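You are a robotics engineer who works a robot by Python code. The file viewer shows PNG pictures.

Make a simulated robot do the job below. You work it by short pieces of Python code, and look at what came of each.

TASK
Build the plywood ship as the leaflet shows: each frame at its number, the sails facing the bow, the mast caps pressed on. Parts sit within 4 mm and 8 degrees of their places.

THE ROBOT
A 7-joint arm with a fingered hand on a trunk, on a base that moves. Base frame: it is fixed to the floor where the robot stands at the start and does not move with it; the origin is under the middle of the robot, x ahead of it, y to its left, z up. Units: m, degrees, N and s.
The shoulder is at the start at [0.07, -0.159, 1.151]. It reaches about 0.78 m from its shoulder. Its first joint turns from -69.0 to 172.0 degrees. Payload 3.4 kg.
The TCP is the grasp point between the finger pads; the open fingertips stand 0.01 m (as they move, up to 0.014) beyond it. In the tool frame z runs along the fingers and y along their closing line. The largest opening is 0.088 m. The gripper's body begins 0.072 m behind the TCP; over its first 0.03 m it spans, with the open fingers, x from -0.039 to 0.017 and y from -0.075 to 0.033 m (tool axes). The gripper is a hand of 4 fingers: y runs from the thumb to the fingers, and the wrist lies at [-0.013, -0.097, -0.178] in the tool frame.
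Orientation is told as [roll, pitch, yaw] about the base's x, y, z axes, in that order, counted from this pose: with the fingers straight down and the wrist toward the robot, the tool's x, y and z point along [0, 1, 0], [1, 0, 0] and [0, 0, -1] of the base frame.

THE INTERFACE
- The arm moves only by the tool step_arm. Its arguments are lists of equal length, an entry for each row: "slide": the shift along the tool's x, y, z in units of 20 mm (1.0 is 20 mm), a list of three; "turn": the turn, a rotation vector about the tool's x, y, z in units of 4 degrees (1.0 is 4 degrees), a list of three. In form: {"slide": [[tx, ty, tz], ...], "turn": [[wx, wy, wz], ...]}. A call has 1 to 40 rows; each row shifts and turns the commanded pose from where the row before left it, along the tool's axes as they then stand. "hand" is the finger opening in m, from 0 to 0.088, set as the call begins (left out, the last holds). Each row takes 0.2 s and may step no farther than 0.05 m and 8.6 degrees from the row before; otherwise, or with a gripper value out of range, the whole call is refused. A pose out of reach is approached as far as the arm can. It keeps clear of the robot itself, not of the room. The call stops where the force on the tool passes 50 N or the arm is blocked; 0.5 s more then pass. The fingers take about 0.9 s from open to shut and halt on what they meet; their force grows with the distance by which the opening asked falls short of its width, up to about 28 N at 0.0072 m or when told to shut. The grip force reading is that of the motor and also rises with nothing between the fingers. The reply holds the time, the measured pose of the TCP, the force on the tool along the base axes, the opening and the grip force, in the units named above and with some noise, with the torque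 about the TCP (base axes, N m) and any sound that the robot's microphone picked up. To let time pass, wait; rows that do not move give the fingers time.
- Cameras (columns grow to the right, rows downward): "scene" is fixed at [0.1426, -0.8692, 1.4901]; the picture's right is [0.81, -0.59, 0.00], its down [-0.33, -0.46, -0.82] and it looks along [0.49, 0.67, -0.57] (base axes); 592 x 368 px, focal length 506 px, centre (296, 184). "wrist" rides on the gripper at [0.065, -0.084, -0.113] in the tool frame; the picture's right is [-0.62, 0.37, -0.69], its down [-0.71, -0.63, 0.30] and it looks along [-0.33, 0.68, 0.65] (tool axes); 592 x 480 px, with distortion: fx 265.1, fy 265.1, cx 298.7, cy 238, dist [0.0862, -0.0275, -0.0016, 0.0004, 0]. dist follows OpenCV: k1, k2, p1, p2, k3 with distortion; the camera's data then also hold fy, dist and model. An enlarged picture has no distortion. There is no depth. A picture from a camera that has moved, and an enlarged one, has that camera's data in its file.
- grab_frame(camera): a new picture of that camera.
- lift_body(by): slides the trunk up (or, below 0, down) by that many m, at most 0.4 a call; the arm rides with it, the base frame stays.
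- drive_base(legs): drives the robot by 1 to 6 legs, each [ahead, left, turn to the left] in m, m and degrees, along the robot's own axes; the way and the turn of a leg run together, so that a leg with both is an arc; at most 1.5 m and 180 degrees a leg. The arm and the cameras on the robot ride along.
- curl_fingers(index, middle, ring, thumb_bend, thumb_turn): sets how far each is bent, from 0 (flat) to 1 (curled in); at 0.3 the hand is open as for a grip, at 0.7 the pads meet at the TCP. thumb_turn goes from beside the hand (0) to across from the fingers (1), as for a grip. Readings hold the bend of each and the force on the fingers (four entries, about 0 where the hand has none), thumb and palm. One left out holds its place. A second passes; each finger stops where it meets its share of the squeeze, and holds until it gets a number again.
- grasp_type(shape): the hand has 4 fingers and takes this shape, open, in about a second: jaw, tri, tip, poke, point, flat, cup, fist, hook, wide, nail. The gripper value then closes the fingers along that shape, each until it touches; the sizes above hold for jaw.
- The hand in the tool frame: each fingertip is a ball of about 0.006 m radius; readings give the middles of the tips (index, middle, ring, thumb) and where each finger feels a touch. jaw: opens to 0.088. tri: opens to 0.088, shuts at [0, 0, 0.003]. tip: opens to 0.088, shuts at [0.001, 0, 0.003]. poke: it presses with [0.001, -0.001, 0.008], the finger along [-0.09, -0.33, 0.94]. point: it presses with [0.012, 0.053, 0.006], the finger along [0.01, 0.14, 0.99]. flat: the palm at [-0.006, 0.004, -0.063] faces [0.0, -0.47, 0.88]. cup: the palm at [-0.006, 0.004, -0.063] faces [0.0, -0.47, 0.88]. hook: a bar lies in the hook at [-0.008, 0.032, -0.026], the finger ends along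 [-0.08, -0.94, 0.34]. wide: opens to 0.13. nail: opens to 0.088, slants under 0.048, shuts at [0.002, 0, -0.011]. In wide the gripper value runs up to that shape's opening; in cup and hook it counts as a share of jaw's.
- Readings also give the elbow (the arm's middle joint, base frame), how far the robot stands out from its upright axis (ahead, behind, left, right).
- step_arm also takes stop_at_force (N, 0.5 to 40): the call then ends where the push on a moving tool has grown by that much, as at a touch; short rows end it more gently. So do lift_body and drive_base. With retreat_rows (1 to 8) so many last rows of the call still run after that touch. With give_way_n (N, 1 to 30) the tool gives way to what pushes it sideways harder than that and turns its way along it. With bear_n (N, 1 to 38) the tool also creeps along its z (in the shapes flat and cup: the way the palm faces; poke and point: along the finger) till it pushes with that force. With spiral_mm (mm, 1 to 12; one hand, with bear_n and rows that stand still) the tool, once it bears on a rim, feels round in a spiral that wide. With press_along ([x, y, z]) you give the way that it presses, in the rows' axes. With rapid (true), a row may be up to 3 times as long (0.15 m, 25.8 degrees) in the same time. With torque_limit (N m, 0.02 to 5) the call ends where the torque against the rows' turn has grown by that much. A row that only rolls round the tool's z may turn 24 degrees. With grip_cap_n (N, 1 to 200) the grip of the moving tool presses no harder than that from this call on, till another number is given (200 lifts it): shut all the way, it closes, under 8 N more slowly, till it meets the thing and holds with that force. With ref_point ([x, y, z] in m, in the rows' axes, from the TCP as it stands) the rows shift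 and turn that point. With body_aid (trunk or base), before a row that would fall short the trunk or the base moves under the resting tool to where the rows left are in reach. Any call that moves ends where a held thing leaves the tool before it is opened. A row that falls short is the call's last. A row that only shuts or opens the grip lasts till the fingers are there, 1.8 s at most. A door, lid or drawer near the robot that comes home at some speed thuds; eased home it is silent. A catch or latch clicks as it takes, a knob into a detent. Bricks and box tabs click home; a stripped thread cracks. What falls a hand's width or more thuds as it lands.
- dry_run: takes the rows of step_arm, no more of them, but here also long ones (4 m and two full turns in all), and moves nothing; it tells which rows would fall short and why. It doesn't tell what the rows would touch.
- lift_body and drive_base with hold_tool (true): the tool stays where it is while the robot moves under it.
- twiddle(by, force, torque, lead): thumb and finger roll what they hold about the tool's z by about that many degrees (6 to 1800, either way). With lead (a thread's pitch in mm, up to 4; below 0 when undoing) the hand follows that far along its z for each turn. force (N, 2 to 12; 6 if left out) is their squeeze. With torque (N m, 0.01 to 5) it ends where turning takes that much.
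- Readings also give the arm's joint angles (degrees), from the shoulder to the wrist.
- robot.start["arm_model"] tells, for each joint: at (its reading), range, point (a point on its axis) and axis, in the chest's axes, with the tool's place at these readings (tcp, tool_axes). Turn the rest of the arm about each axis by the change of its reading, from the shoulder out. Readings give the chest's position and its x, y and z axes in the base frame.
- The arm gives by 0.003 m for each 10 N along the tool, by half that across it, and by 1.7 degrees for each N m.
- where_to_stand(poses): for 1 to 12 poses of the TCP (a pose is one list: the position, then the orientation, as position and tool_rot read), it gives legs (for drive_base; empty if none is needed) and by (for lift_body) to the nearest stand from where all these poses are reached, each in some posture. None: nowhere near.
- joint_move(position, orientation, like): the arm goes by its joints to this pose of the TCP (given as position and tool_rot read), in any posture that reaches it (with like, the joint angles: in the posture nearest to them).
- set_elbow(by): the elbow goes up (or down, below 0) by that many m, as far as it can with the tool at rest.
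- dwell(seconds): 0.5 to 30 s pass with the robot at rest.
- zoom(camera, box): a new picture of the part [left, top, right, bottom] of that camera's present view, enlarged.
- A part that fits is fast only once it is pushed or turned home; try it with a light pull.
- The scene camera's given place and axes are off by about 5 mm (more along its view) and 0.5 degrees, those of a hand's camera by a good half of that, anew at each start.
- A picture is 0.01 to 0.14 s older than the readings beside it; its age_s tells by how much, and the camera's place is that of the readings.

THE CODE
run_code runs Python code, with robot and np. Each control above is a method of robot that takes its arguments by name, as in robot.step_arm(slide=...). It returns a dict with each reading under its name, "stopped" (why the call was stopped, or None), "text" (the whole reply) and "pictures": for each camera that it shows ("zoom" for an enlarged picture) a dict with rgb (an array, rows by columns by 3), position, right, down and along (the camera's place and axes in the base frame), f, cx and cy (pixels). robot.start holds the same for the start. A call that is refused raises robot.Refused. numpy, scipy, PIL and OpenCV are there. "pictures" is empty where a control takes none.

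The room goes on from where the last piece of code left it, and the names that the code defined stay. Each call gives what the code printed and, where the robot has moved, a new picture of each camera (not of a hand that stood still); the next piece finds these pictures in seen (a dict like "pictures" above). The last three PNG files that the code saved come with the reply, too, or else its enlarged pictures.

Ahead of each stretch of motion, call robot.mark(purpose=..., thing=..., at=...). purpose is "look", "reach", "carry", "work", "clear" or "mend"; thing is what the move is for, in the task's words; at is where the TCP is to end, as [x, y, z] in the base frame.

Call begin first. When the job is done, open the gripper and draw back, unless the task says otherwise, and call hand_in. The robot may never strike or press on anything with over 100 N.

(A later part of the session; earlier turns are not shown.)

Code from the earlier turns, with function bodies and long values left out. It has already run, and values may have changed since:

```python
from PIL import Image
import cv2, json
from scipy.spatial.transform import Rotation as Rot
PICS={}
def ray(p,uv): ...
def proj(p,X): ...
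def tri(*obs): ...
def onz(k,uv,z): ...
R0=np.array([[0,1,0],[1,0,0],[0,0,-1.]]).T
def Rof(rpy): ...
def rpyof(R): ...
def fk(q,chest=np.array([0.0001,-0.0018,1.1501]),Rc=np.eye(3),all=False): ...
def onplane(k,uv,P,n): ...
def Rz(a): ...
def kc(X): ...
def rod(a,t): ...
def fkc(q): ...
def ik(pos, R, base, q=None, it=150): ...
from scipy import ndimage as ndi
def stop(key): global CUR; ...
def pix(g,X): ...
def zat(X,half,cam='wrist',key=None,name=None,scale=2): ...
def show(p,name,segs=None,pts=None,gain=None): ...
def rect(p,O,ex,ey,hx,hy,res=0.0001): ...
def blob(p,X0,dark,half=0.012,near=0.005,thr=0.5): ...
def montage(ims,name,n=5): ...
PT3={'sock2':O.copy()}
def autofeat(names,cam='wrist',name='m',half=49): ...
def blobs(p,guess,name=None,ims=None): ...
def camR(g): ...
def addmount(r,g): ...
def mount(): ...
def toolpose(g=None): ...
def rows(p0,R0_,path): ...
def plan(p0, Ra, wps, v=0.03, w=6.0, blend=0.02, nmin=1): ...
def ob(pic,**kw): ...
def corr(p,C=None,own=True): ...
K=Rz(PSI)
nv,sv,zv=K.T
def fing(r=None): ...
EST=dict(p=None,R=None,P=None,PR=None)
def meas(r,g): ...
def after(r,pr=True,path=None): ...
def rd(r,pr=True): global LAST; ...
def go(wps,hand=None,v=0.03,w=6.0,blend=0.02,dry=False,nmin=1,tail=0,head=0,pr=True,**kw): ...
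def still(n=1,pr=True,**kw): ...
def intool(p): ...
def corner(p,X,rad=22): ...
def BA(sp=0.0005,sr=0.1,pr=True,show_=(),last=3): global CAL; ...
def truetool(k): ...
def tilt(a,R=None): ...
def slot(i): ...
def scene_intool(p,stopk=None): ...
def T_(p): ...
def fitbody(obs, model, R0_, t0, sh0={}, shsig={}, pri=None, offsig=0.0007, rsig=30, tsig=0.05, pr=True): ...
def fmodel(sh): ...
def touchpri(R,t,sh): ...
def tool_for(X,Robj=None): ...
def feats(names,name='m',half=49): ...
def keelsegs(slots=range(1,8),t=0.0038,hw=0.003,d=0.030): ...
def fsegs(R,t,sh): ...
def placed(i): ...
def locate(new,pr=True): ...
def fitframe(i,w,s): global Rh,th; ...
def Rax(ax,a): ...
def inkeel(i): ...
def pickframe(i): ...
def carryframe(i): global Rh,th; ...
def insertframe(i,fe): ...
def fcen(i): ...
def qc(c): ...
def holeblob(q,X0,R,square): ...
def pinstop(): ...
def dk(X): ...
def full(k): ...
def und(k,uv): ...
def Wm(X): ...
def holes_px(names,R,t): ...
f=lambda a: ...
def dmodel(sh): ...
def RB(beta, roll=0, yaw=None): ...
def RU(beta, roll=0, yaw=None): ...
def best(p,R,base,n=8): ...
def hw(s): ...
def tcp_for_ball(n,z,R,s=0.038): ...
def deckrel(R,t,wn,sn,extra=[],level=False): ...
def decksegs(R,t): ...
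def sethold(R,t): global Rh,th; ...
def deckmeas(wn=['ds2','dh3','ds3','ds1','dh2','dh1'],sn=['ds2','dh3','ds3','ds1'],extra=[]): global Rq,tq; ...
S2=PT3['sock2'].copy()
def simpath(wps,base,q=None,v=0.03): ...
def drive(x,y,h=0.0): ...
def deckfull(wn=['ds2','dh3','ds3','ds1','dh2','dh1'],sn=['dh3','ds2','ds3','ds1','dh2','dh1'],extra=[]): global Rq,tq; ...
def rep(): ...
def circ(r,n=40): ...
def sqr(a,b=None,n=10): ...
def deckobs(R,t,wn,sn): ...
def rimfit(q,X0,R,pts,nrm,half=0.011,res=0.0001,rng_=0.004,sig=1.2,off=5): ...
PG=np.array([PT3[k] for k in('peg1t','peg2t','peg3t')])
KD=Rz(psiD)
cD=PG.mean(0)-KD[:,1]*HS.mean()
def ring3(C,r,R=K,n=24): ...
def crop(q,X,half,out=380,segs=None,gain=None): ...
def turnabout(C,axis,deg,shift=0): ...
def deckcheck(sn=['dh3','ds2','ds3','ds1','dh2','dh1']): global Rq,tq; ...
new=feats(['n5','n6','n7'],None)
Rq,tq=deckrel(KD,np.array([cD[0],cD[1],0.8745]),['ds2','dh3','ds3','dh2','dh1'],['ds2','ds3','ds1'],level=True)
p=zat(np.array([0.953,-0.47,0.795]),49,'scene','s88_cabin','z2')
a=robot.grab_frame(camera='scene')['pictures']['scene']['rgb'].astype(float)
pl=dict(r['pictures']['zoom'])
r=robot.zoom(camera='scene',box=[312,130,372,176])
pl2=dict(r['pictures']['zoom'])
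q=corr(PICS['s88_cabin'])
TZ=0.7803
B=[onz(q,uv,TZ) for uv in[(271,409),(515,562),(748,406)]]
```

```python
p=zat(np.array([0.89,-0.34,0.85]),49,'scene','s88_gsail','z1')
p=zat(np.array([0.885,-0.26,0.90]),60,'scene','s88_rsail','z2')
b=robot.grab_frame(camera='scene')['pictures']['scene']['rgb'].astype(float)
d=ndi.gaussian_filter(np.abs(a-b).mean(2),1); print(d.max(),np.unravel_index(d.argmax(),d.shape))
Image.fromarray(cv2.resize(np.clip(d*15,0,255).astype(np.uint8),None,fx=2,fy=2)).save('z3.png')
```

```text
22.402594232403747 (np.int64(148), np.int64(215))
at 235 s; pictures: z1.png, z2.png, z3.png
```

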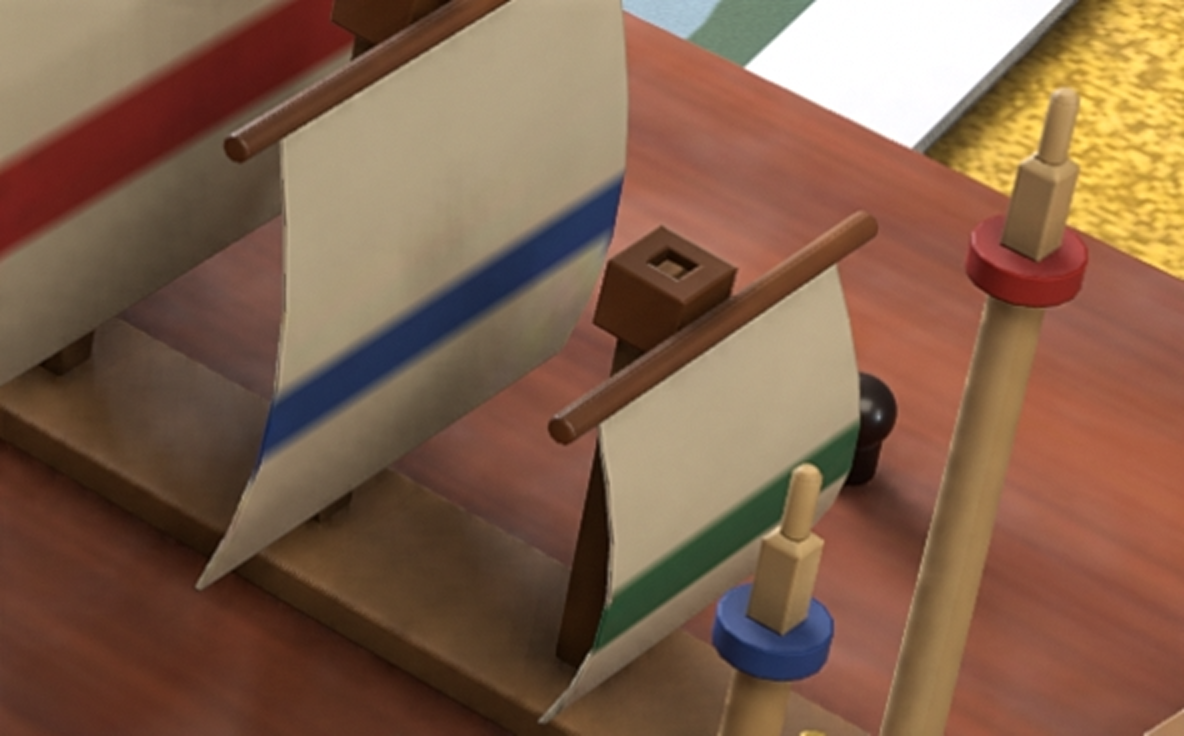

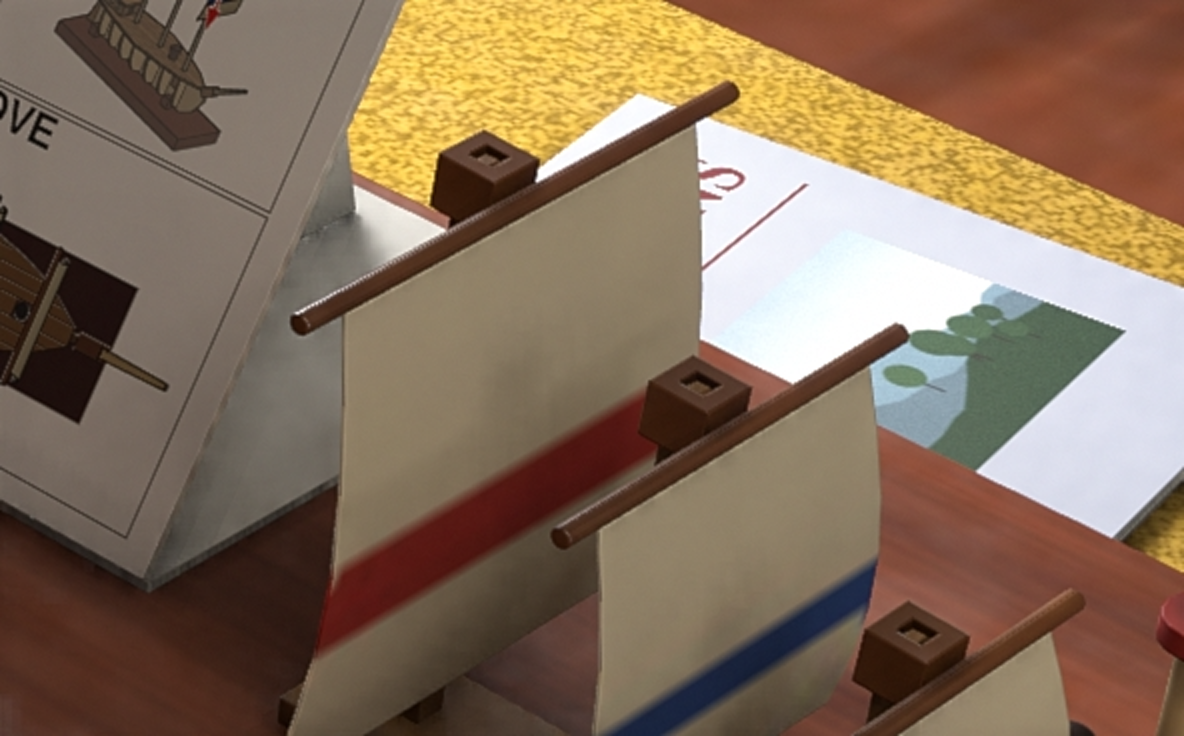

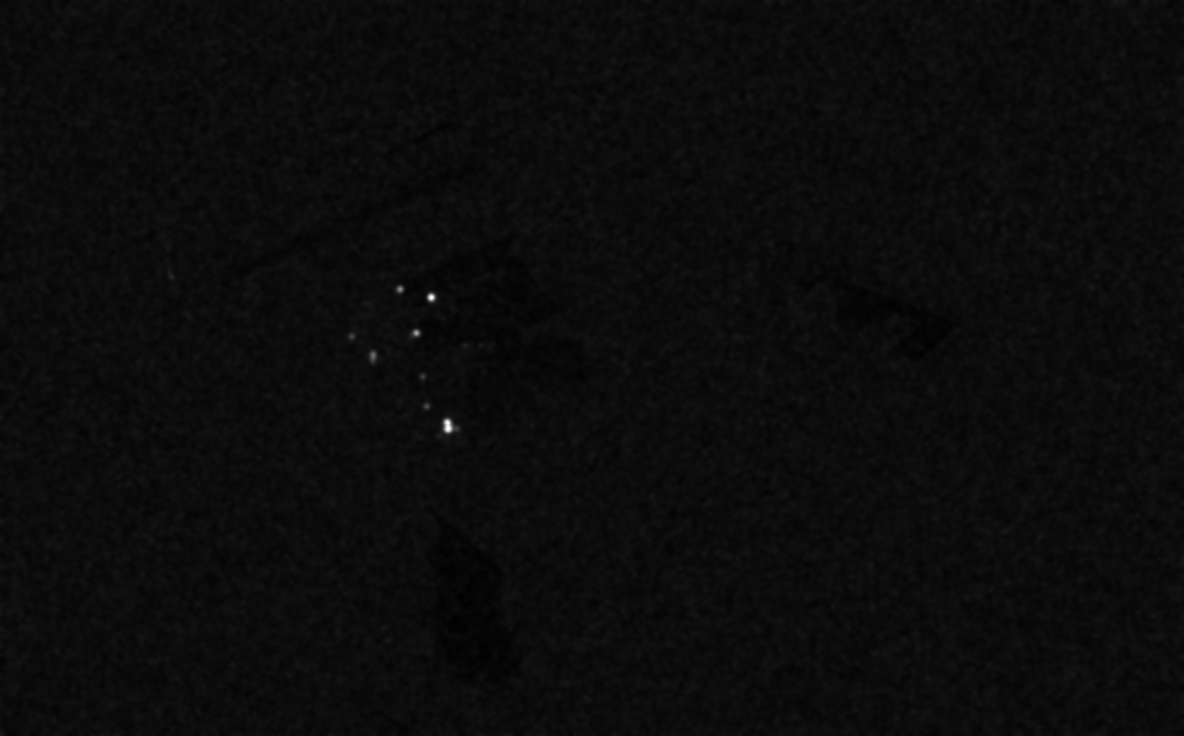

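```python
q=corr(PICS['s88_gsail']); q2=corr(PICS['s88_rsail'])
def ks(X,O): return (1000*K.T@(X-O)).round(1)
for nm,qq,blk,pts in [('g',q,'gblock',dict(c=[(607,264),(685,302),(737,268),(662,226)],h=[(646,263),(677,279),(698,266),(667,249)],y=[(562,428),(868,222)],b=[(541,721)],bot=[(595,319)])),
                      ('b',q2,'bblock',dict(c=[(649,381),(708,412),(752,388),(694,356)],y=[(562,538),(900,333)])),
                      ('r',q2,'rblock',dict(c=[(439,155),(496,185),(539,161),(485,130)],y=[(299,323),(731,92)]))]:
    O=PT3[blk]; C=[onz(qq,uv,O[2]) for uv in pts['c']]; print(nm,[ks(c,O)[:2].tolist() for c in C])
    if 'h' in pts: print(' hole',[ks(onz(qq,uv,O[2]),O)[:2].tolist() for uv in pts['h']])
    for off in(0.011,0.013): print(' yard',off,[ks(onplane(qq,uv,O-sv*off,sv),O).tolist() for uv in pts['y']+pts.get('b',[])])
    if 'bot' in pts: print(' bot',ks(onplane(qq,pts['bot'][0],C[0],nv),O))
print(ks(onplane(q,(197,588),PT3['bblock']-sv*0.012,sv),PT3['bblock']))
for nm,top,uvs in[('r','rtop',[(1064,88),(1050,160),(1030,250),(1024,283)]),('b','btop',[(806,464),(795,538),(775,622),(770,655)])]:
    print(nm,[ks(onplane(q,uv,PT3[top],q['along']*[1,1,0]),PT3[top]).tolist() for uv in uvs])
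```

```text
g [[-8.4, 6.2], [-7.9, -9.4], [7.4, -9.6], [8.5, 6.6]]
 hole [[-3.1, 1.9], [-3.1, -4.5], [2.9, -4.7], [3.2, 1.9]]
 yard 0.011 [[-43.7, -11.0, -8.2], [48.2, -11.0, -8.6], [-31.5, -11.0, -79.0]]
 yard 0.013 [[-47.3, -13.0, -5.3], [44.2, -13.0, -5.7], [-35.2, -13.0, -75.8]]
 bot [ -8.4   6.5 -11.9]
b [[-7.9, 6.9], [-8.5, -9.2], [6.4, -9.7], [7.7, 6.6]]
 yard 0.011 [[-59.6, -11.0, -8.5], [61.7, -11.0, -8.4]]
 yard 0.013 [[-62.6, -13.0, -6.1], [58.2, -13.0, -6.0]]
r [[-8.0, 7.5], [-9.0, -9.2], [6.4, -8.9], [8.4, 7.7]]
 yard 0.011 [[-76.4, -11.0, -6.7], [75.5, -11.0, -7.5]]
 yard 0.013 [[-79.0, -13.0, -4.7], [72.2, -13.0, -5.5]]
[ -52.9  -12.  -107. ]
r [[-0.0, 0.0, 1.5], [0.3, -0.3, -10.5], [0.5, -0.5, -25.9], [0.7, -0.6, -31.6]]
b [[-0.2, 0.2, 1.6], [0.3, -0.3, -11.2], [0.2, -0.2, -26.1], [0.4, -0.4, -32.0]]
at 235 s; pictures: none, as the robot has not moved
```

```python
def RY(y): return Rz(y)@R0
CP=PT3['capstan'].copy()
p0=EST['p'].copy()
def slerp(A,B,u): return A@Rot.from_rotvec(Rot.from_matrix(A.T@B).as_rotvec()*u).as_matrix()
pa=p0-nv*0.022+[0,0,0.01]; pb=p0-nv*0.02+[0,0,0.09]
pc=np.array([CP[0]-0.02,CP[1]+0.0,0.90])
B=(0.128,-0.128,0.3,1.157)
for nm,ys in(('dec',(150,60,-32)),('inc',(220,280,328))):
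    wps=[(pa,None),(pb,slerp(EST['R'],RY(185),0.3)),([0.60,-0.18,1.0],RY(ys[0])),([0.70,-0.28,1.0],RY(ys[1])),(pc,RY(ys[2])),(CP+[0,0,-0.007],None)]
    print(nm); 
    for q_,e,m,el in simpath(wps,B)[::6]+simpath(wps,B)[-1:]: print('  ',q_.round(0),round(e,4),round(m),el)
    try: go(wps,v=0.04,w=8,dry=True)
    except Exception as ex: print(ex)
print(rpyof(RY(-32)))
```

```text
dec
   [ 113.   16.   50.  129. -116.  -64.  -65.] 0.0 15 [ 0.4594 -0.337   1.2495]
   [ 120.   28.   63.  114.  -65.  -72. -103.] 0.0 30 [ 0.4292 -0.3936  1.2765]
   [ 112.   27.   61.   80.  -37.  -87. -114.] 0.0 28 [ 0.4463 -0.3867  1.2437]
   [112.  33.  56.  73. -27. -79. -99.] 0.0 36 [ 0.4356 -0.4142  1.2366]
   [115.  42.  54.  77. -31. -61. -74.] 0.0 54 [ 0.4098 -0.4535  1.2355]
   [118.  47.  49.  83. -45. -42. -38.] 0.0 52 [ 0.3908 -0.4738  1.238 ]
   [123.  40.  33.  85. -70. -25.  16.] 0.0 47 [ 0.4014 -0.4521  1.2578]
   [120.  20.  14.  75. -78. -23.  70.] 0.0 43 [ 0.4431 -0.3722  1.266 ]
   [ 93.  13.  17.  46. -72. -27.  75.] 0.0 36 [ 0.4744 -0.3397  1.1462]
   [ 90.  13.  18.  42. -71. -28.  73.] 0.0 36 [ 0.4739 -0.3377  1.1326]
38 every row is in reach

inc
   [ 113.   16.   50.  129. -116.  -64.  -65.] 0.0 15 [ 0.4594 -0.337   1.2495]
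   [ 121.   26.   62.  114.  -66.  -76. -117.] 0.0 30 [ 0.4322 -0.3826  1.2803]
   [ 113.   14.   60.   77.  -54. -105. -163.] 0.0 9 [ 0.4604 -0.325   1.2527]
   [ 105.   18.   70.   74.  -84. -115. -172.] 0.0995 0 [ 0.4662 -0.3452  1.2203]
   [ 119.   25.   48.   84.  -90.  -87. -172.] 0.2219 0 [ 0.4382 -0.3811  1.2694]
   [ 122.   23.   16.   80.  -90.  -37. -172.] 0.3256 0 [ 0.4348 -0.386   1.272 ]
   [  96.   21.   19.   55.  -90.  -23. -172.] 0.3577 0 [ 0.4648 -0.3762  1.1579]
   [  96.   21.   19.   55.  -90.  -23. -172.] 0.3577 0 [ 0.4648 -0.3762  1.1579]
28 would fall short: row 12, 13, 14, 15, 16, 17, 18, 19, 20, 21, 22, 23, 24, 26, 27 (row 12: joint 6, 7 at its end (1 is at the shoulder); short by 0.014 m and 6.0 degrees; another posture of the arm reaches the last pose; with body_aid the robot looks for a place from which the rows are in reach)

[  0.   0. -32.]
at 239 s; pictures: scene, wrist
```

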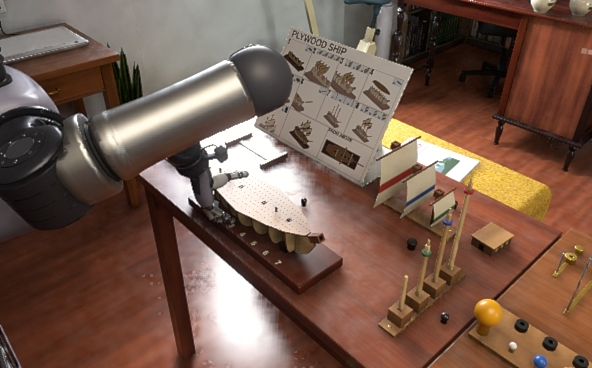

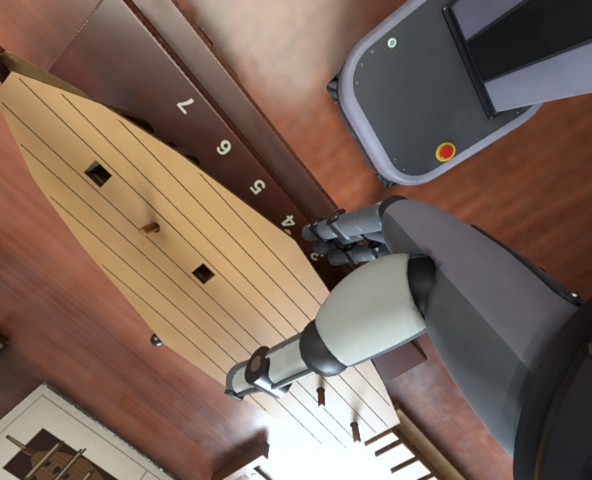

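```python
from scipy.spatial import cKDTree
def line(a,b,st=0.004):
    a=np.array(a,float);b=np.array(b,float); return np.linspace(a,b,max(2,int(np.linalg.norm(b-a)/st)+1))
def boxpts(C,h,R=K,st=0.005):
    g=[np.linspace(-x,x,max(2,int(2*x/st)+1)) for x in h]; P=np.stack(np.meshgrid(*g),-1).reshape(-1,3); P=P[(np.abs(P)>np.array(h)-1e-9).any(1)]; return P@R.T+C
SAIL=dict(g=(0.046,0.037,0.078),b=(0.061,0.053,0.107),r=(0.076,0.068,0.137))
def sailpts(c,O):
    y,wd,h=SAIL[c]; P=[boxpts(np.array([0,0,-0.006]),[0.008,0.008,0.006],np.eye(3))]
    for dz,ds in((0.003,0),(-0.003,0),(0,0.003),(0,-0.003)): P.append(line([-y,-0.0115+ds,-0.0075+dz],[y,-0.0115+ds,-0.0075+dz]))
    for u in np.linspace(0,1,25): s=-0.0115-0.014*np.sin(np.pi*u); P.append(line([-wd,s,-0.01-u*(h-0.01)],[wd,s,-0.01-u*(h-0.01)]))
    return np.vstack(P)@K.T+O
def mastpts(top,L):
    P=[line(top+[dx,dy,-0.012],top+[dx,dy,-L]) for dx,dy in((.004,0),(-.004,0),(0,.004),(0,-.004))]+[line(top,top-[0,0,0.012])]
    P.append(np.array([top+[0.009*np.cos(a),0.009*np.sin(a),-0.029] for a in np.arange(0,6.28,0.5)])); return np.vstack(P)
OBST={}
for c in 'gbr':
    OBST[c+'sail']=sailpts(c,PT3[c+'block']); OBST[c+'mast']=mastpts(PT3[c+'top'],PT3[c+'top'][2]-0.79); OBST[c+'post']=line(PT3[c+'block']-[0,0,0.012],[*PT3[c+'block'][:2],0.79])
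OBST['bsp']=mastpts(PT3['bsp'],0.1)[:-13]
OBST['holder']=boxpts(np.array([0.718,-0.4915,0.797]),[0.095,0.018,0.017])
OBST['cabin']=boxpts(np.array([0.9522,-0.4683,0.792]),[0.036,0.0277,0.012],Rz(1.2))
OBST['leaf']=np.vstack([line([0.875-0.045*u,-0.14+0.42*u,0.78],[0.98-0.045*u,-0.13+0.42*u,1.03],0.01) for u in np.linspace(0,1,40)])
OBST['hull']=np.vstack([line(KD@[-hw(s),s,0]+[cD[0],cD[1],0.8742],KD@[hw(s),s,0]+[cD[0],cD[1],0.8742]) for s in np.linspace(-0.131,0.168,70)]+[line(p_,p_-[0,0,0.012]) for p_ in PG]+[boxpts(np.array([0.595,-0.325,0.881]),[0.008,0.014,0.012])])
OBST['board']=boxpts(S2*[1,1,0]+[0,0,0.792]+sv*0.01,[0.055,0.18,0.012],K,0.01)
def handsph(w):
    h=w/2; S=[('thumb',[0,-(h+0.006),0.002],.007),('thumbk',[0,-(h*0.6+0.022),-0.022],.011),('thumbb',[0,-0.04,-0.06],.02)]
    for n,x in(('ind',0.005),('mid',-0.009),('ring',-0.023)):
        S+=[(n,[x,h+0.006,0.002],.007),(n+'D',[x,0.6*h+0.026,-0.006],.008),(n+'P',[x,0.25*h+0.042,-0.028],.009),(n+'M',[x,0.025,-0.065],.011)]
    S+=[('body',[-0.01,-0.005,-0.085],.03),('body2',[-0.012,-0.035,-0.1],.035),('flange',[-0.013,-0.055,-0.125],.045),('wrist',[-0.013,-0.097,-0.178],.055),('cam',[0.068,-0.09,-0.122],.025),('brk',[0.04,-0.075,-0.13],.02)]
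    return S
def basenow(): return (*LAST['robot x, y, heading'],LAST['chest position'][2])
def clear(wps,w=0.04,skip=(),base=None,held=None,start=None,q=None,top=6,v=0.01):
    trees={k:cKDTree(P) for k,P in OBST.items() if k not in skip}; S=handsph(w); best_={}
    base=base or basenow(); q=np.array(LAST['joint angles'] if q is None else q,float); p0,R0_=start or (EST['p'],EST['R']); emax=0;mmin=99
    path=plan(p0,R0_,wps,v,3.0)
    for i,(p,R) in enumerate(path):
        q,e,m,el=ik(p,R,base,q,it=18); emax=max(emax,e); mmin=min(mmin,m); wr=p+R@[-0.013,-0.097,-0.178]
        C=[p+R@np.array(c) for _,c,_ in S]+[wr+(el-wr)*u for u in(.2,.4,.6,.8)]; r=np.array([s[2] for s in S]+[0.05]*4); nm=[s[0] for s in S]+['fore']*4
        if held is not None: H=held@R.T+p; C+=list(H); r=np.r_[r,np.zeros(len(H))]; nm+=['held']*len(H)
        for k,t in trees.items():
            d=t.query(C)[0]-r; j=d.argmin()
            if k not in best_ or d[j]<best_[k][0]: best_[k]=(d[j],nm[j],round(i/len(path),2))
    print('ik err',round(emax,4),'margin',round(mmin),'q',q.round(0),'|',', '.join('%s %.0f (%s %.2f)'%(k,1000*d,n,u) for k,(d,n,u) in sorted(best_.items(),key=lambda a:a[1][0])[:top]))
    return q
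pc=np.array([CP[0]-0.012,CP[1]-0.004,0.875])
wps=[(pa,None),(pb,slerp(EST['R'],RY(185),0.3)),([0.59,-0.18,1.0],RY(150)),([0.68,-0.28,0.98],RY(50)),([0.775,-0.365,0.93],RY(-32)),(pc,RY(-32))]
clear(wps,0.06)
clear(wps+[(CP+[0,0,0.02],None),(CP+[0,0,-0.007],None)],0.036,skip=['hull','board'])
```

```text
ik err 0.0 margin 12 q [109.  19.  19.  62. -79. -32.  78.] | hull 8 (ind 0.02), gsail 24 (indD 0.99), board 40 (ringD 0.00), rmast 52 (ringP 0.99), bsail 58 (ind 0.86), rsail 61 (cam 0.99)
ik err 0.0 margin 12 q [ 92.  15.  21.  44. -76. -29.  75.] | gsail 9 (indP 0.97), rsail 22 (cam 0.97), holder 39 (ringP 0.99), bsail 44 (body 0.99), gpost 53 (indP 0.98), rmast 54 (ringP 0.90)
at 239 s; pictures: none, as the robot has not moved
```

```python
pa=p0-nv*0.025+[0,0,0.008]; pb=p0-nv*0.024+[0,0,0.085]
wps=[(pa,None),(pb,slerp(EST['R'],RY(185),0.3)),([0.59,-0.18,1.0],RY(150)),([0.68,-0.28,0.98],RY(50)),([0.772,-0.367,0.92],RY(-32)),(pc+[0,0,-0.01],RY(-32))]
clear(wps,0.088)
robot.mark(purpose='clear',thing='deck',at=pb.round(4).tolist())
go(wps[:2],v=0.025,w=6,blend=0.012)
robot.mark(purpose='reach',thing='capstan',at=(CP+[0,0,-0.007]).round(4).tolist())
go(wps[2:],hand=0.036,v=0.04,w=8); fing()
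pinstop()
p=zat(CP,49,'wrist','w_cs1','z1')
p=zat(CP+[0,0,0.02],60,'scene',None,'z2')
```

```text
ik err 0.0 margin 12 q [108.  18.  18.  61. -79. -31.  79.] | gsail 23 (indD 0.98), hull 24 (ind 0.02), board 31 (ring 0.00), bsail 49 (ind 0.84), rmast 52 (ringP 0.98), rsail 54 (cam 0.99)
t 240.7 stop:  | F [0.1, 0.1, 0.0] M [0.05, 0.02, -0.04] w 0.0813 gf 0.1 ff [0.0, 0.1, 0.0, 0.1, 0.0, 0.1] q [119, 26, 67, 124, -78, -72, -94]
    w89 est [ 0.5144 -0.1403  0.9717] [   5.97   41.81 -171.2 ] inn [-1.   0.8  0.7]
t 248.3 stop:  | F [0.2, -0.4, 0.7] M [0.04, -0.04, -0.01] w 0.0366 gf 0.0 ff [0.0, 0.0, 0.0, 0.0, 0.0, 0.0] q [110, 15, 13, 63, -75, -28, 80]
    w90 est [ 0.7942 -0.3825  0.8651] [ -0.03  -0.13 -31.96] inn [-1.2 -0.5  0.1]
   tips [[0.0054, 0.0242, 0.003], [-0.0097, 0.0236, 0.0035], [-0.0229, 0.026, -0.0002], [-0.0001, -0.0254, 0.002]] ff [0.0, 0.0, 0.0, 0.0, 0.0, 0.0] {}
at 248 s; pictures: scene, wrist, z1.png, z2.png
```

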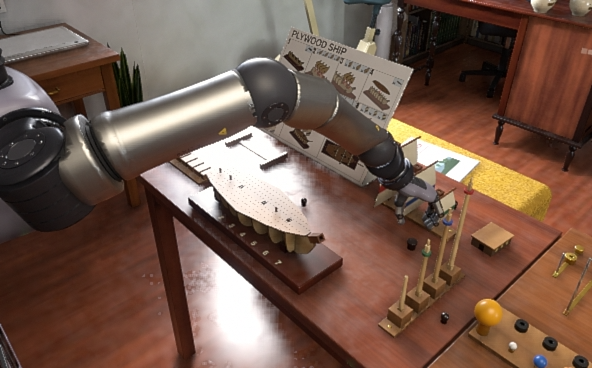

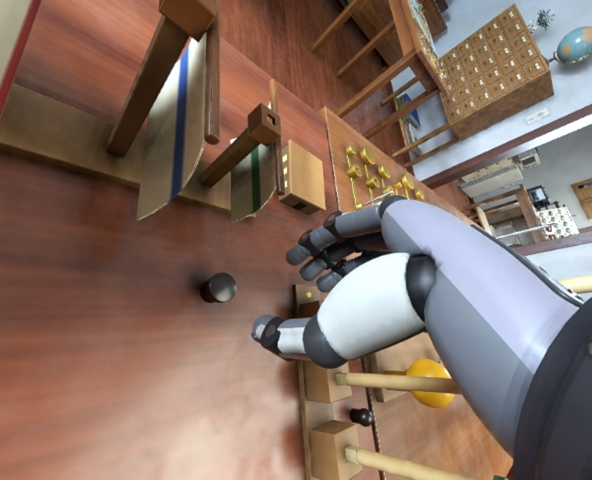

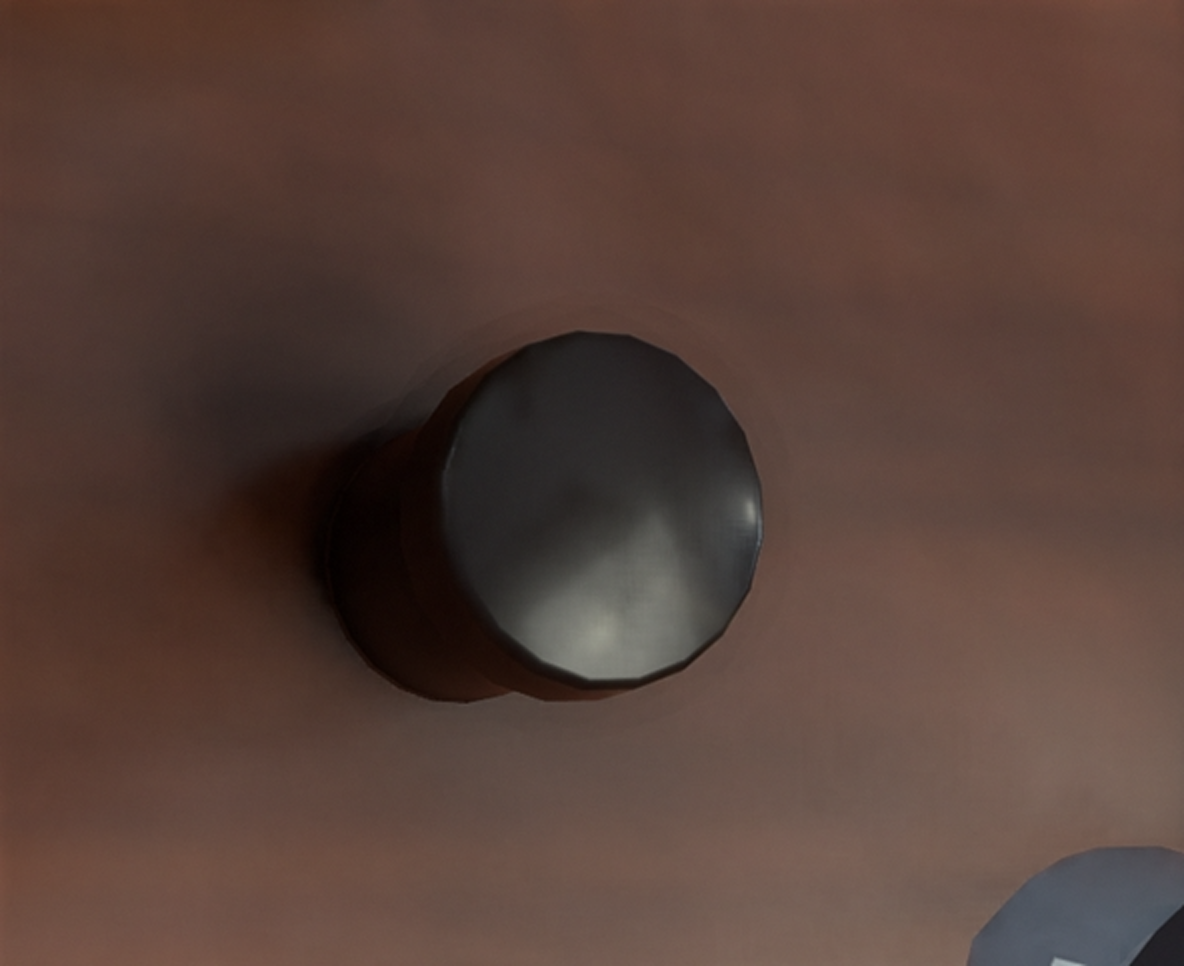

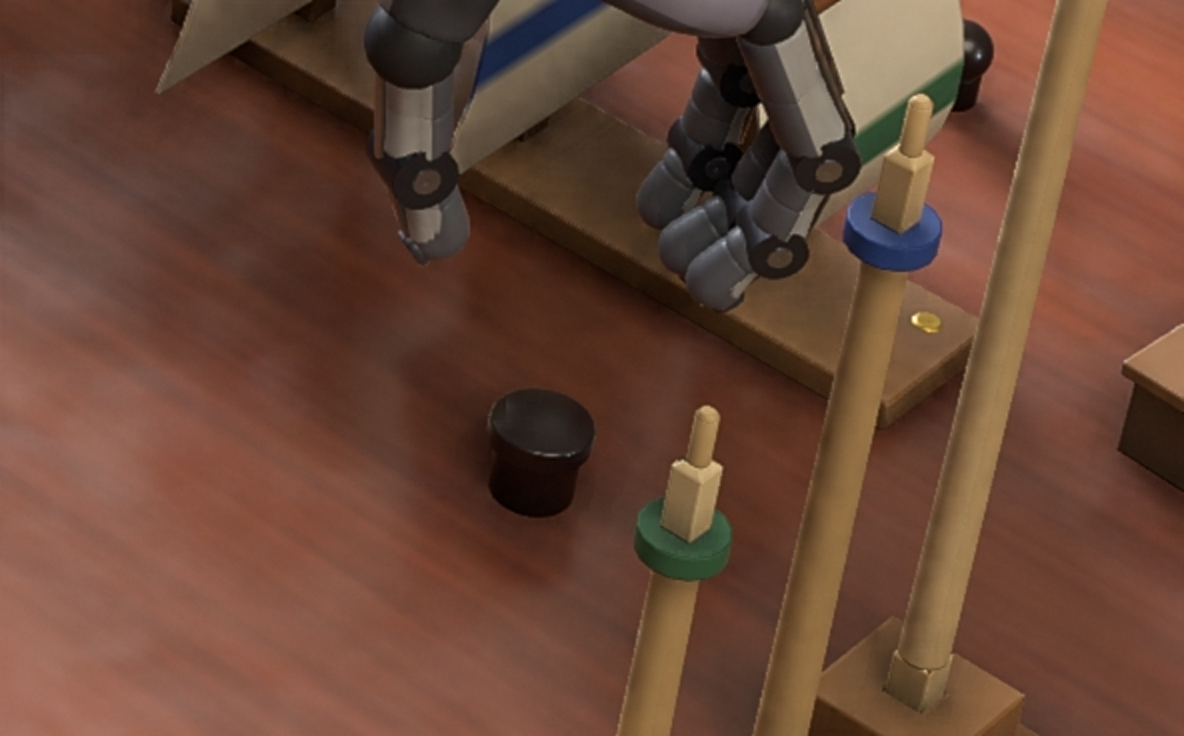

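```python
qa=corr(PICS['w_cs1']); qb=corr(PICS['s88_capstan'])
X,e=tri((qa,(601,508)),(qb,(556,308))); print(X,e,CP)
def cylsegs(C,R,prof):
    out=[]
    for r,z in prof: out+=ring3(C+R@[0,0,z],r,R)[::2]
    return out
CAPS=[(0.0115,0),(0.0115,-0.004),(0.0095,-0.018)]
montage([crop(q_,X+[0,0,-0.008],0.02,560,cylsegs(X,K,CAPS),0.5) for q_ in(qa,qb)],'z1',2)
p=zat(np.array([0.9522,-0.4683,0.795]),55,'wrist','w90_cabin','z2')
p=zat(PT3['gblock'],49,'wrist','w90_gblock')
p=zat(np.array([0.743,-0.489,0.815]),49,'wrist','w90_bfoot')
p=zat(np.array([0.693,-0.494,0.815]),49,'wrist','w90_gfoot')
p=zat(PT3['cap3'],49,'wrist','w90_cap3')
montage([PICS[k]['rgb'] for k in('w90_gblock','w90_bfoot','w90_gfoot','w90_cap3')],'z3',2)
```

```text
[ 0.8081 -0.3775  0.7983] [np.float64(0.25), np.float64(0.25)] [ 0.8068 -0.3782  0.7986]
at 248 s; pictures: z1.png, z2.png, z3.png
```

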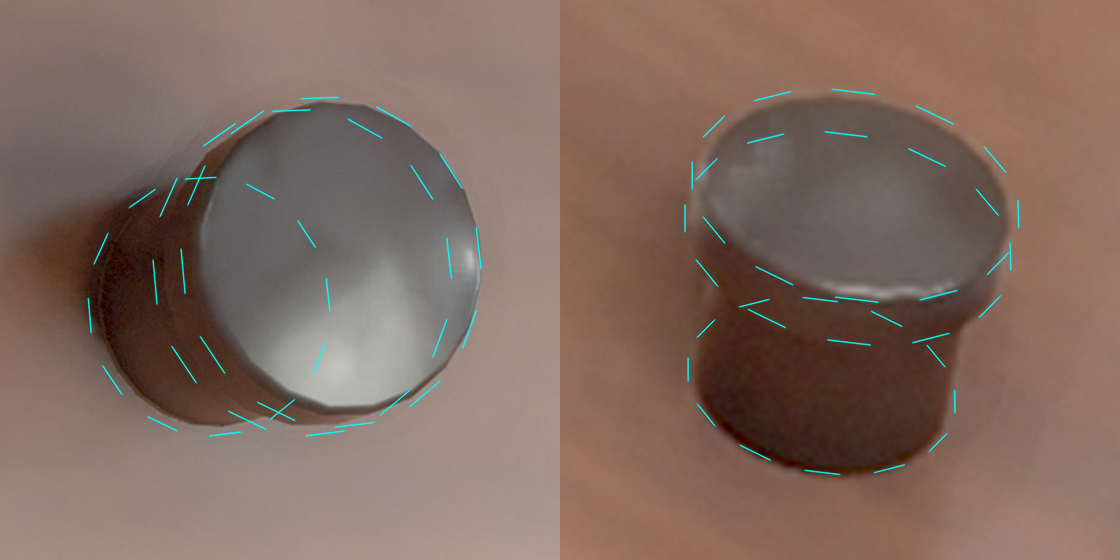

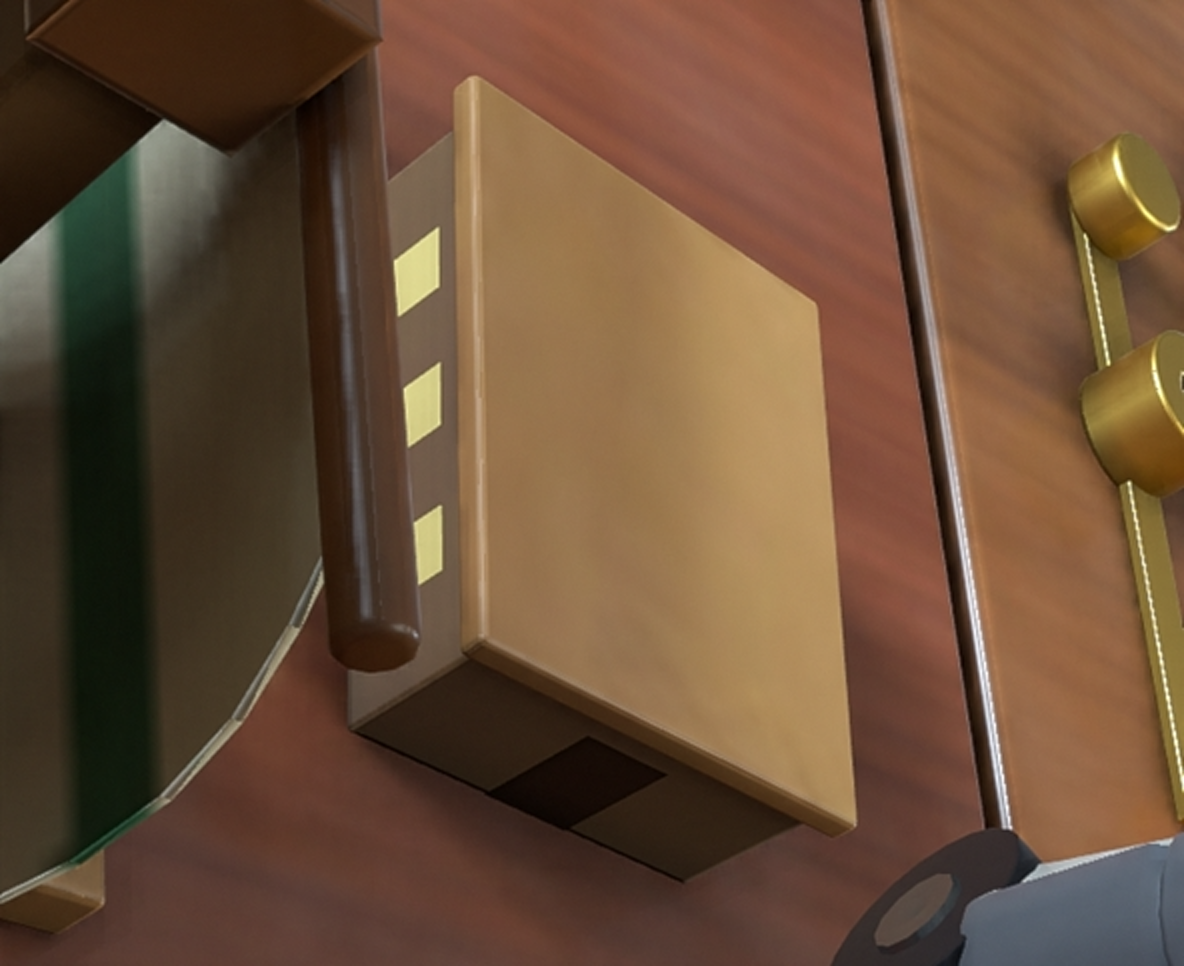

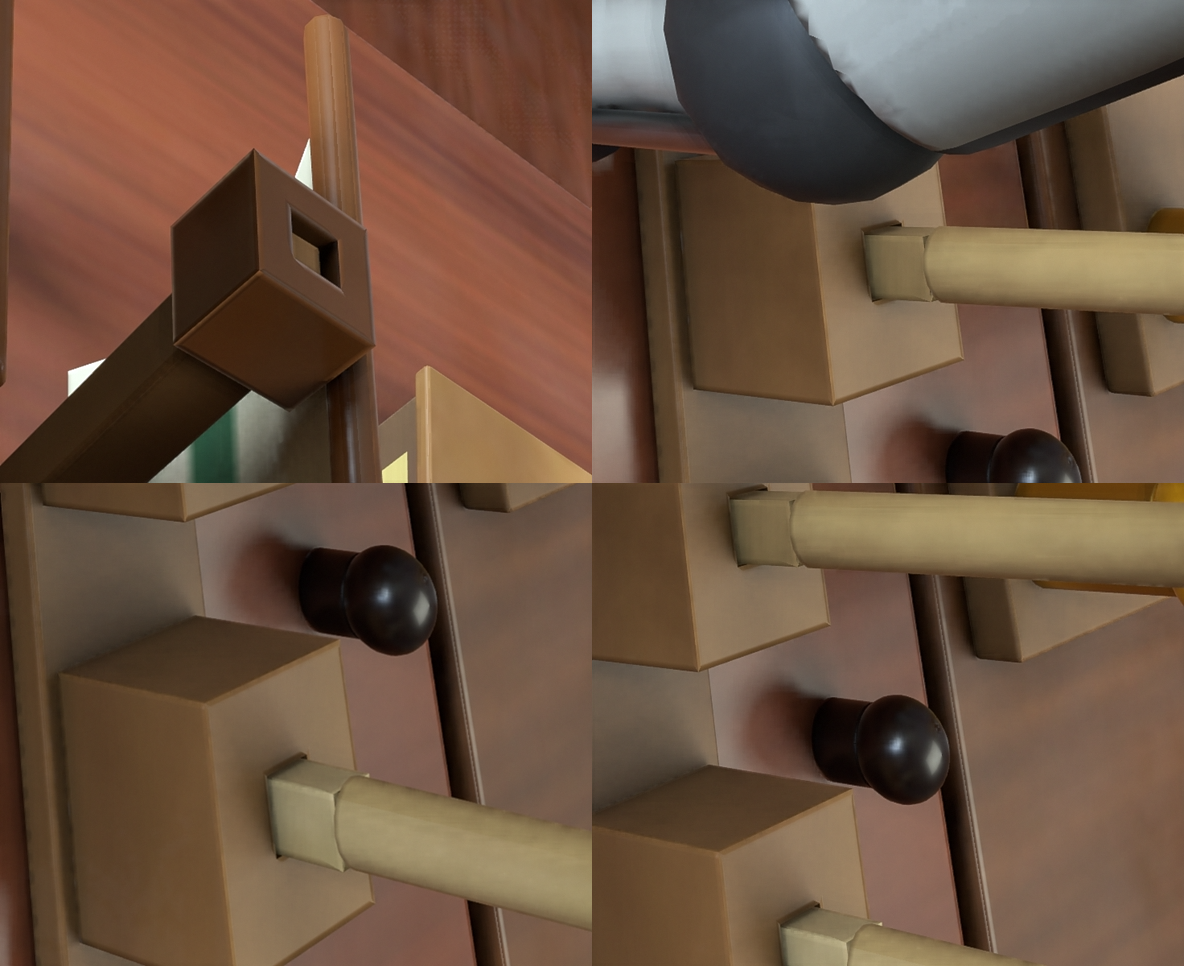

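```python
CP=X.copy(); PT3['capstan']=CP.copy(); CAPS=[(0.011,0),(0.011,-0.004),(0.009,-0.018)]
R=RY(-32); pg=CP-R@[-0.0022,0,0]; pg[2]=0.7928
wps=[(pg+[-0.003,-0.001,0.035],R),(pg+[0,0,0.018],R),(pg,R)]
clear(wps,0.036)
go(wps,v=0.015,blend=0.008); pinstop()
pw=zat(CP,60,'wrist'); ps=zat(CP,49,'scene'); qa=corr(pw)
C,sc,out=rimfit(qa,CP,K,*circ(0.0108),half=0.016); print('in tool',EST['R'].T@(C-EST['p']),sc)
montage([crop(q_,CP+[0,0,-0.008],0.035,560,cylsegs(CP,K,CAPS),0.6) for q_ in(qa,corr(ps))],'z1',2)
```

```text
ik err 0.0 margin 36 q [ 92.  13.  18.  43. -71. -28.  73.] | gsail 5 (indP 0.70), rsail 19 (cam 0.70), bsail 41 (body 0.90), holder 43 (ringP 0.90), gpost 50 (indP 0.80), rmast 52 (ringP 0.00)
t 250.2 stop:  | F [-0.2, 0.2, -0.5] M [0.05, -0.02, -0.03] w 0.0366 gf 0.1 ff [0.0, 0.0, 0.0, 0.0, 0.0, 0.1] q [92, 12, 17, 43, -70, -28, 74]
    w91 est [ 0.8098 -0.3765  0.7924] [ -0.03  -0.01 -31.99] inn [ 1.  -1.8 -0.8]
in tool [-0.0026 -0.0011 -0.0058] 2.68533505307292
at 250 s; pictures: scene, wrist, z1.png
```

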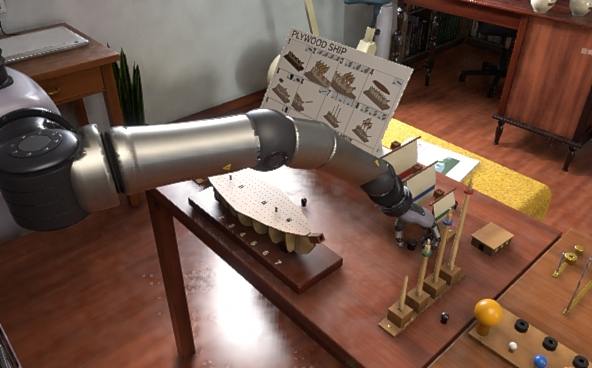

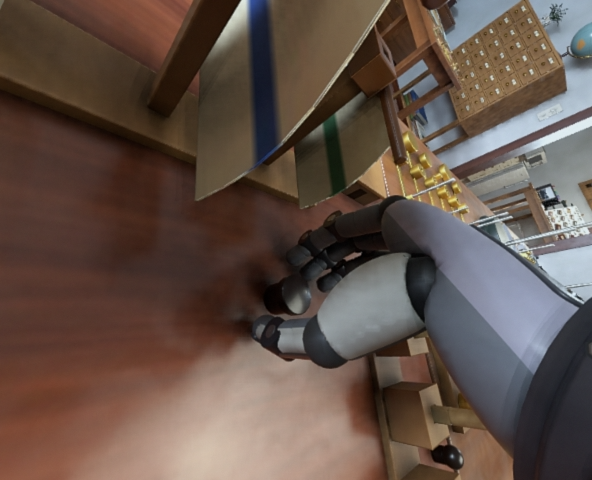

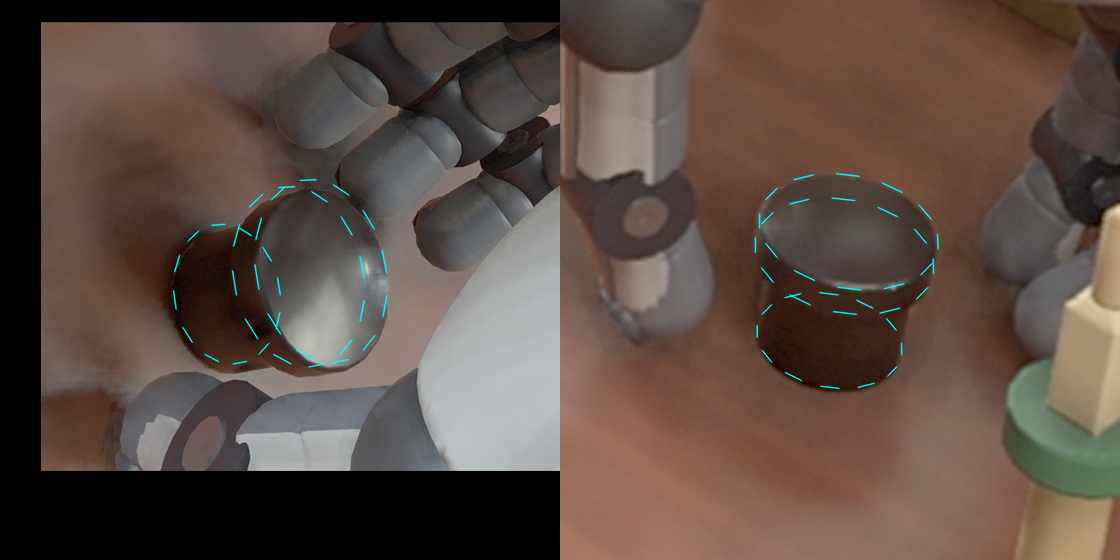

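```python
still(1,hand=0.0,grip_cap_n=7); fing(); pinstop()
pw=zat(CP,60,'wrist'); ps=zat(CP,49,'scene')
montage([crop(corr(q_),CP+[0,0,-0.008],0.025,590,cylsegs(CP,K,CAPS),0.6) for q_ in(pw,ps)],'z1',2)
```

```text
t 251.9 stop:  | F [0.4, 0.1, 0.1] M [-0.02, 0.0, -0.01] w 0.0119 gf 4.7 ff [2.2, 2.4, 0.0, 0.0, 3.8, 0.0] q [92, 12, 17, 43, -70, -28, 74]
   extra {'mean force': [0.16, 0.04, 0.01], 'touch': [[0.0018, 0.0072, 0.0024], [-0.0077, 0.0064, 0.003], None, [-0.0002, -0.0083, 0.0025]]}
    w92 est [ 0.8099 -0.3768  0.7922] [ -0.04  -0.02 -31.99] inn [ 0.4 -1.  -0.7]
   tips [[0.0047, 0.0096, 0.0033], [-0.0102, 0.0108, 0.0035], [-0.0232, 0.005, 0.0016], [0.0, -0.0127, 0.0027]] ff [2.2, 2.4, 0.0, 0.0, 3.8, 0.0] {'touch': [[0.0018, 0.0072, 0.0024], [-0.0077, 0.0064, 0.003], None, [-0.0002, -0.0083, 0.0025]]}
at 252 s; pictures: scene, wrist, z1.png
```

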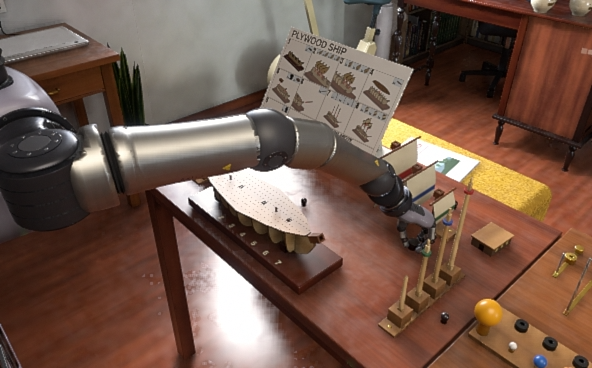

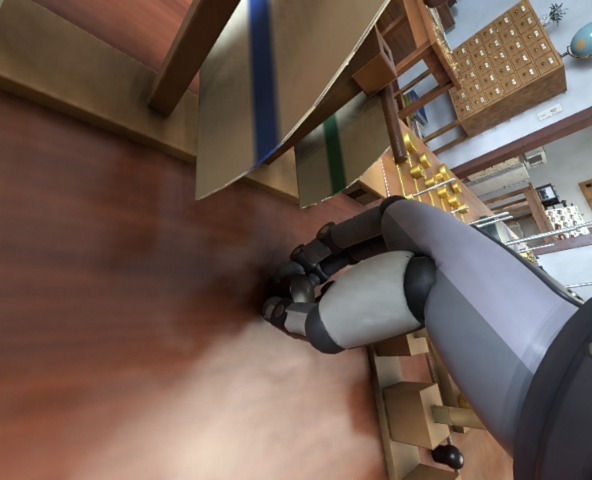

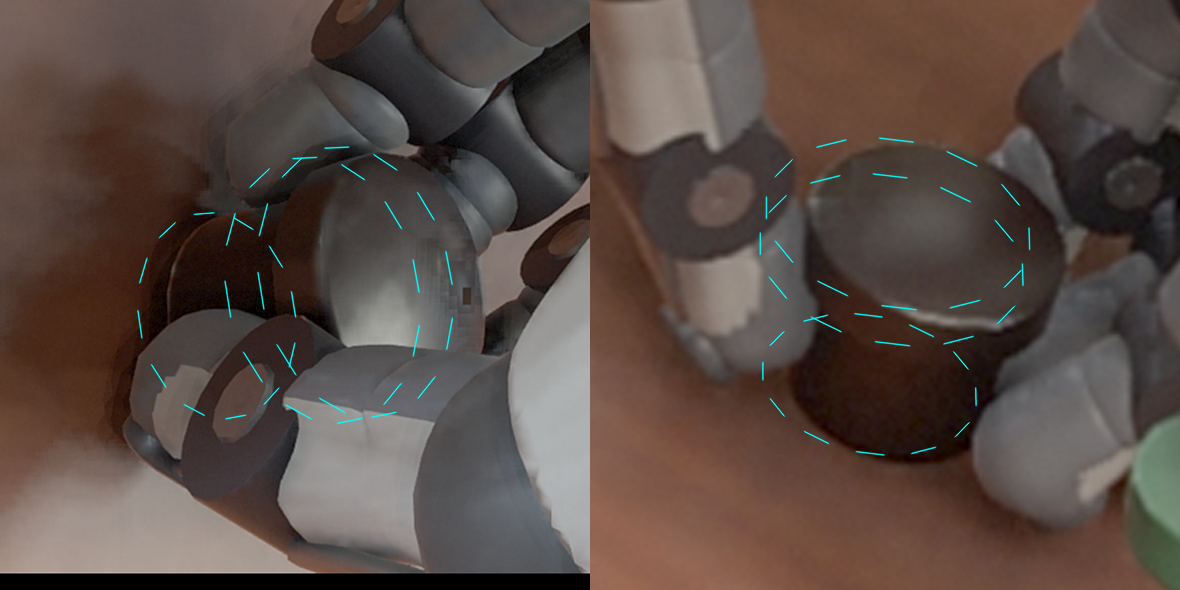

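```python
p0=EST['p'].copy(); P3=PT3['peg3t'].copy()
ph=P3+[0,0,0.012+0.022]-R@[-0.0022,0.001,0]
wps=[(p0+[-0.002,0,0.02],R),(p0+[-0.025,0.0,0.07],R),(np.array([0.69,-0.29,0.935]),R),(ph+[0,0,0.012],R),(ph,R)]
clear(wps,0.012)
robot.mark(purpose='carry',thing='capstan',at=(ph+[0,0,-0.033]).round(4).tolist())
go(wps,v=0.03,blend=0.02); fing(); pinstop()
Xc=Wm(np.array([-0.002,0.001,0.003]))
pw=zat(Xc,55,'wrist'); ps=zat(Xc-[0,0,0.01],49,'scene')
show(pw,'z1',gain=0.6); show(ps,'z2',gain=0.6)
```

```text
ik err 0.0 margin 21 q [ 126.   25.   42.  123. -111.  -69.  131.] | gsail 7 (indP 0.00), rsail 20 (cam 0.03), hull 28 (mid 0.97), bsail 42 (body 0.00), holder 43 (ringP 0.00), gpost 51 (indP 0.00)
t 255.5 stop:  | F [-0.3, 0.7, -0.5] M [-0.04, 0.01, -0.03] w 0.011 gf 7.3 ff [2.3, 3.7, 0.0, 0.0, 5.3, 0.0] q [145, -9, 21, 122, -94, -34, 141]
   extra {'touch': [[0.002, 0.0058, 0.0021], [-0.0077, 0.0067, 0.0028], None, [-0.0003, -0.0091, 0.0018]]}
    w93 est [ 0.5842 -0.2057  0.9204] [  0.01   0.23 -32.04] inn [1.1 1.7 0.9]
   tips [[0.0047, 0.0096, 0.0033], [-0.0091, 0.0122, 0.0022], [-0.0238, 0.0036, 0.0002], [0.0, -0.0127, 0.0027]] ff [2.3, 3.7, 0.0, 0.0, 5.3, 0.0] {'touch': [[0.002, 0.0058, 0.0021], [-0.0077, 0.0067, 0.0028], None, [-0.0003, -0.0091, 0.0018]]}
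at 256 s; pictures: scene, wrist, z1.png, z2.png
```

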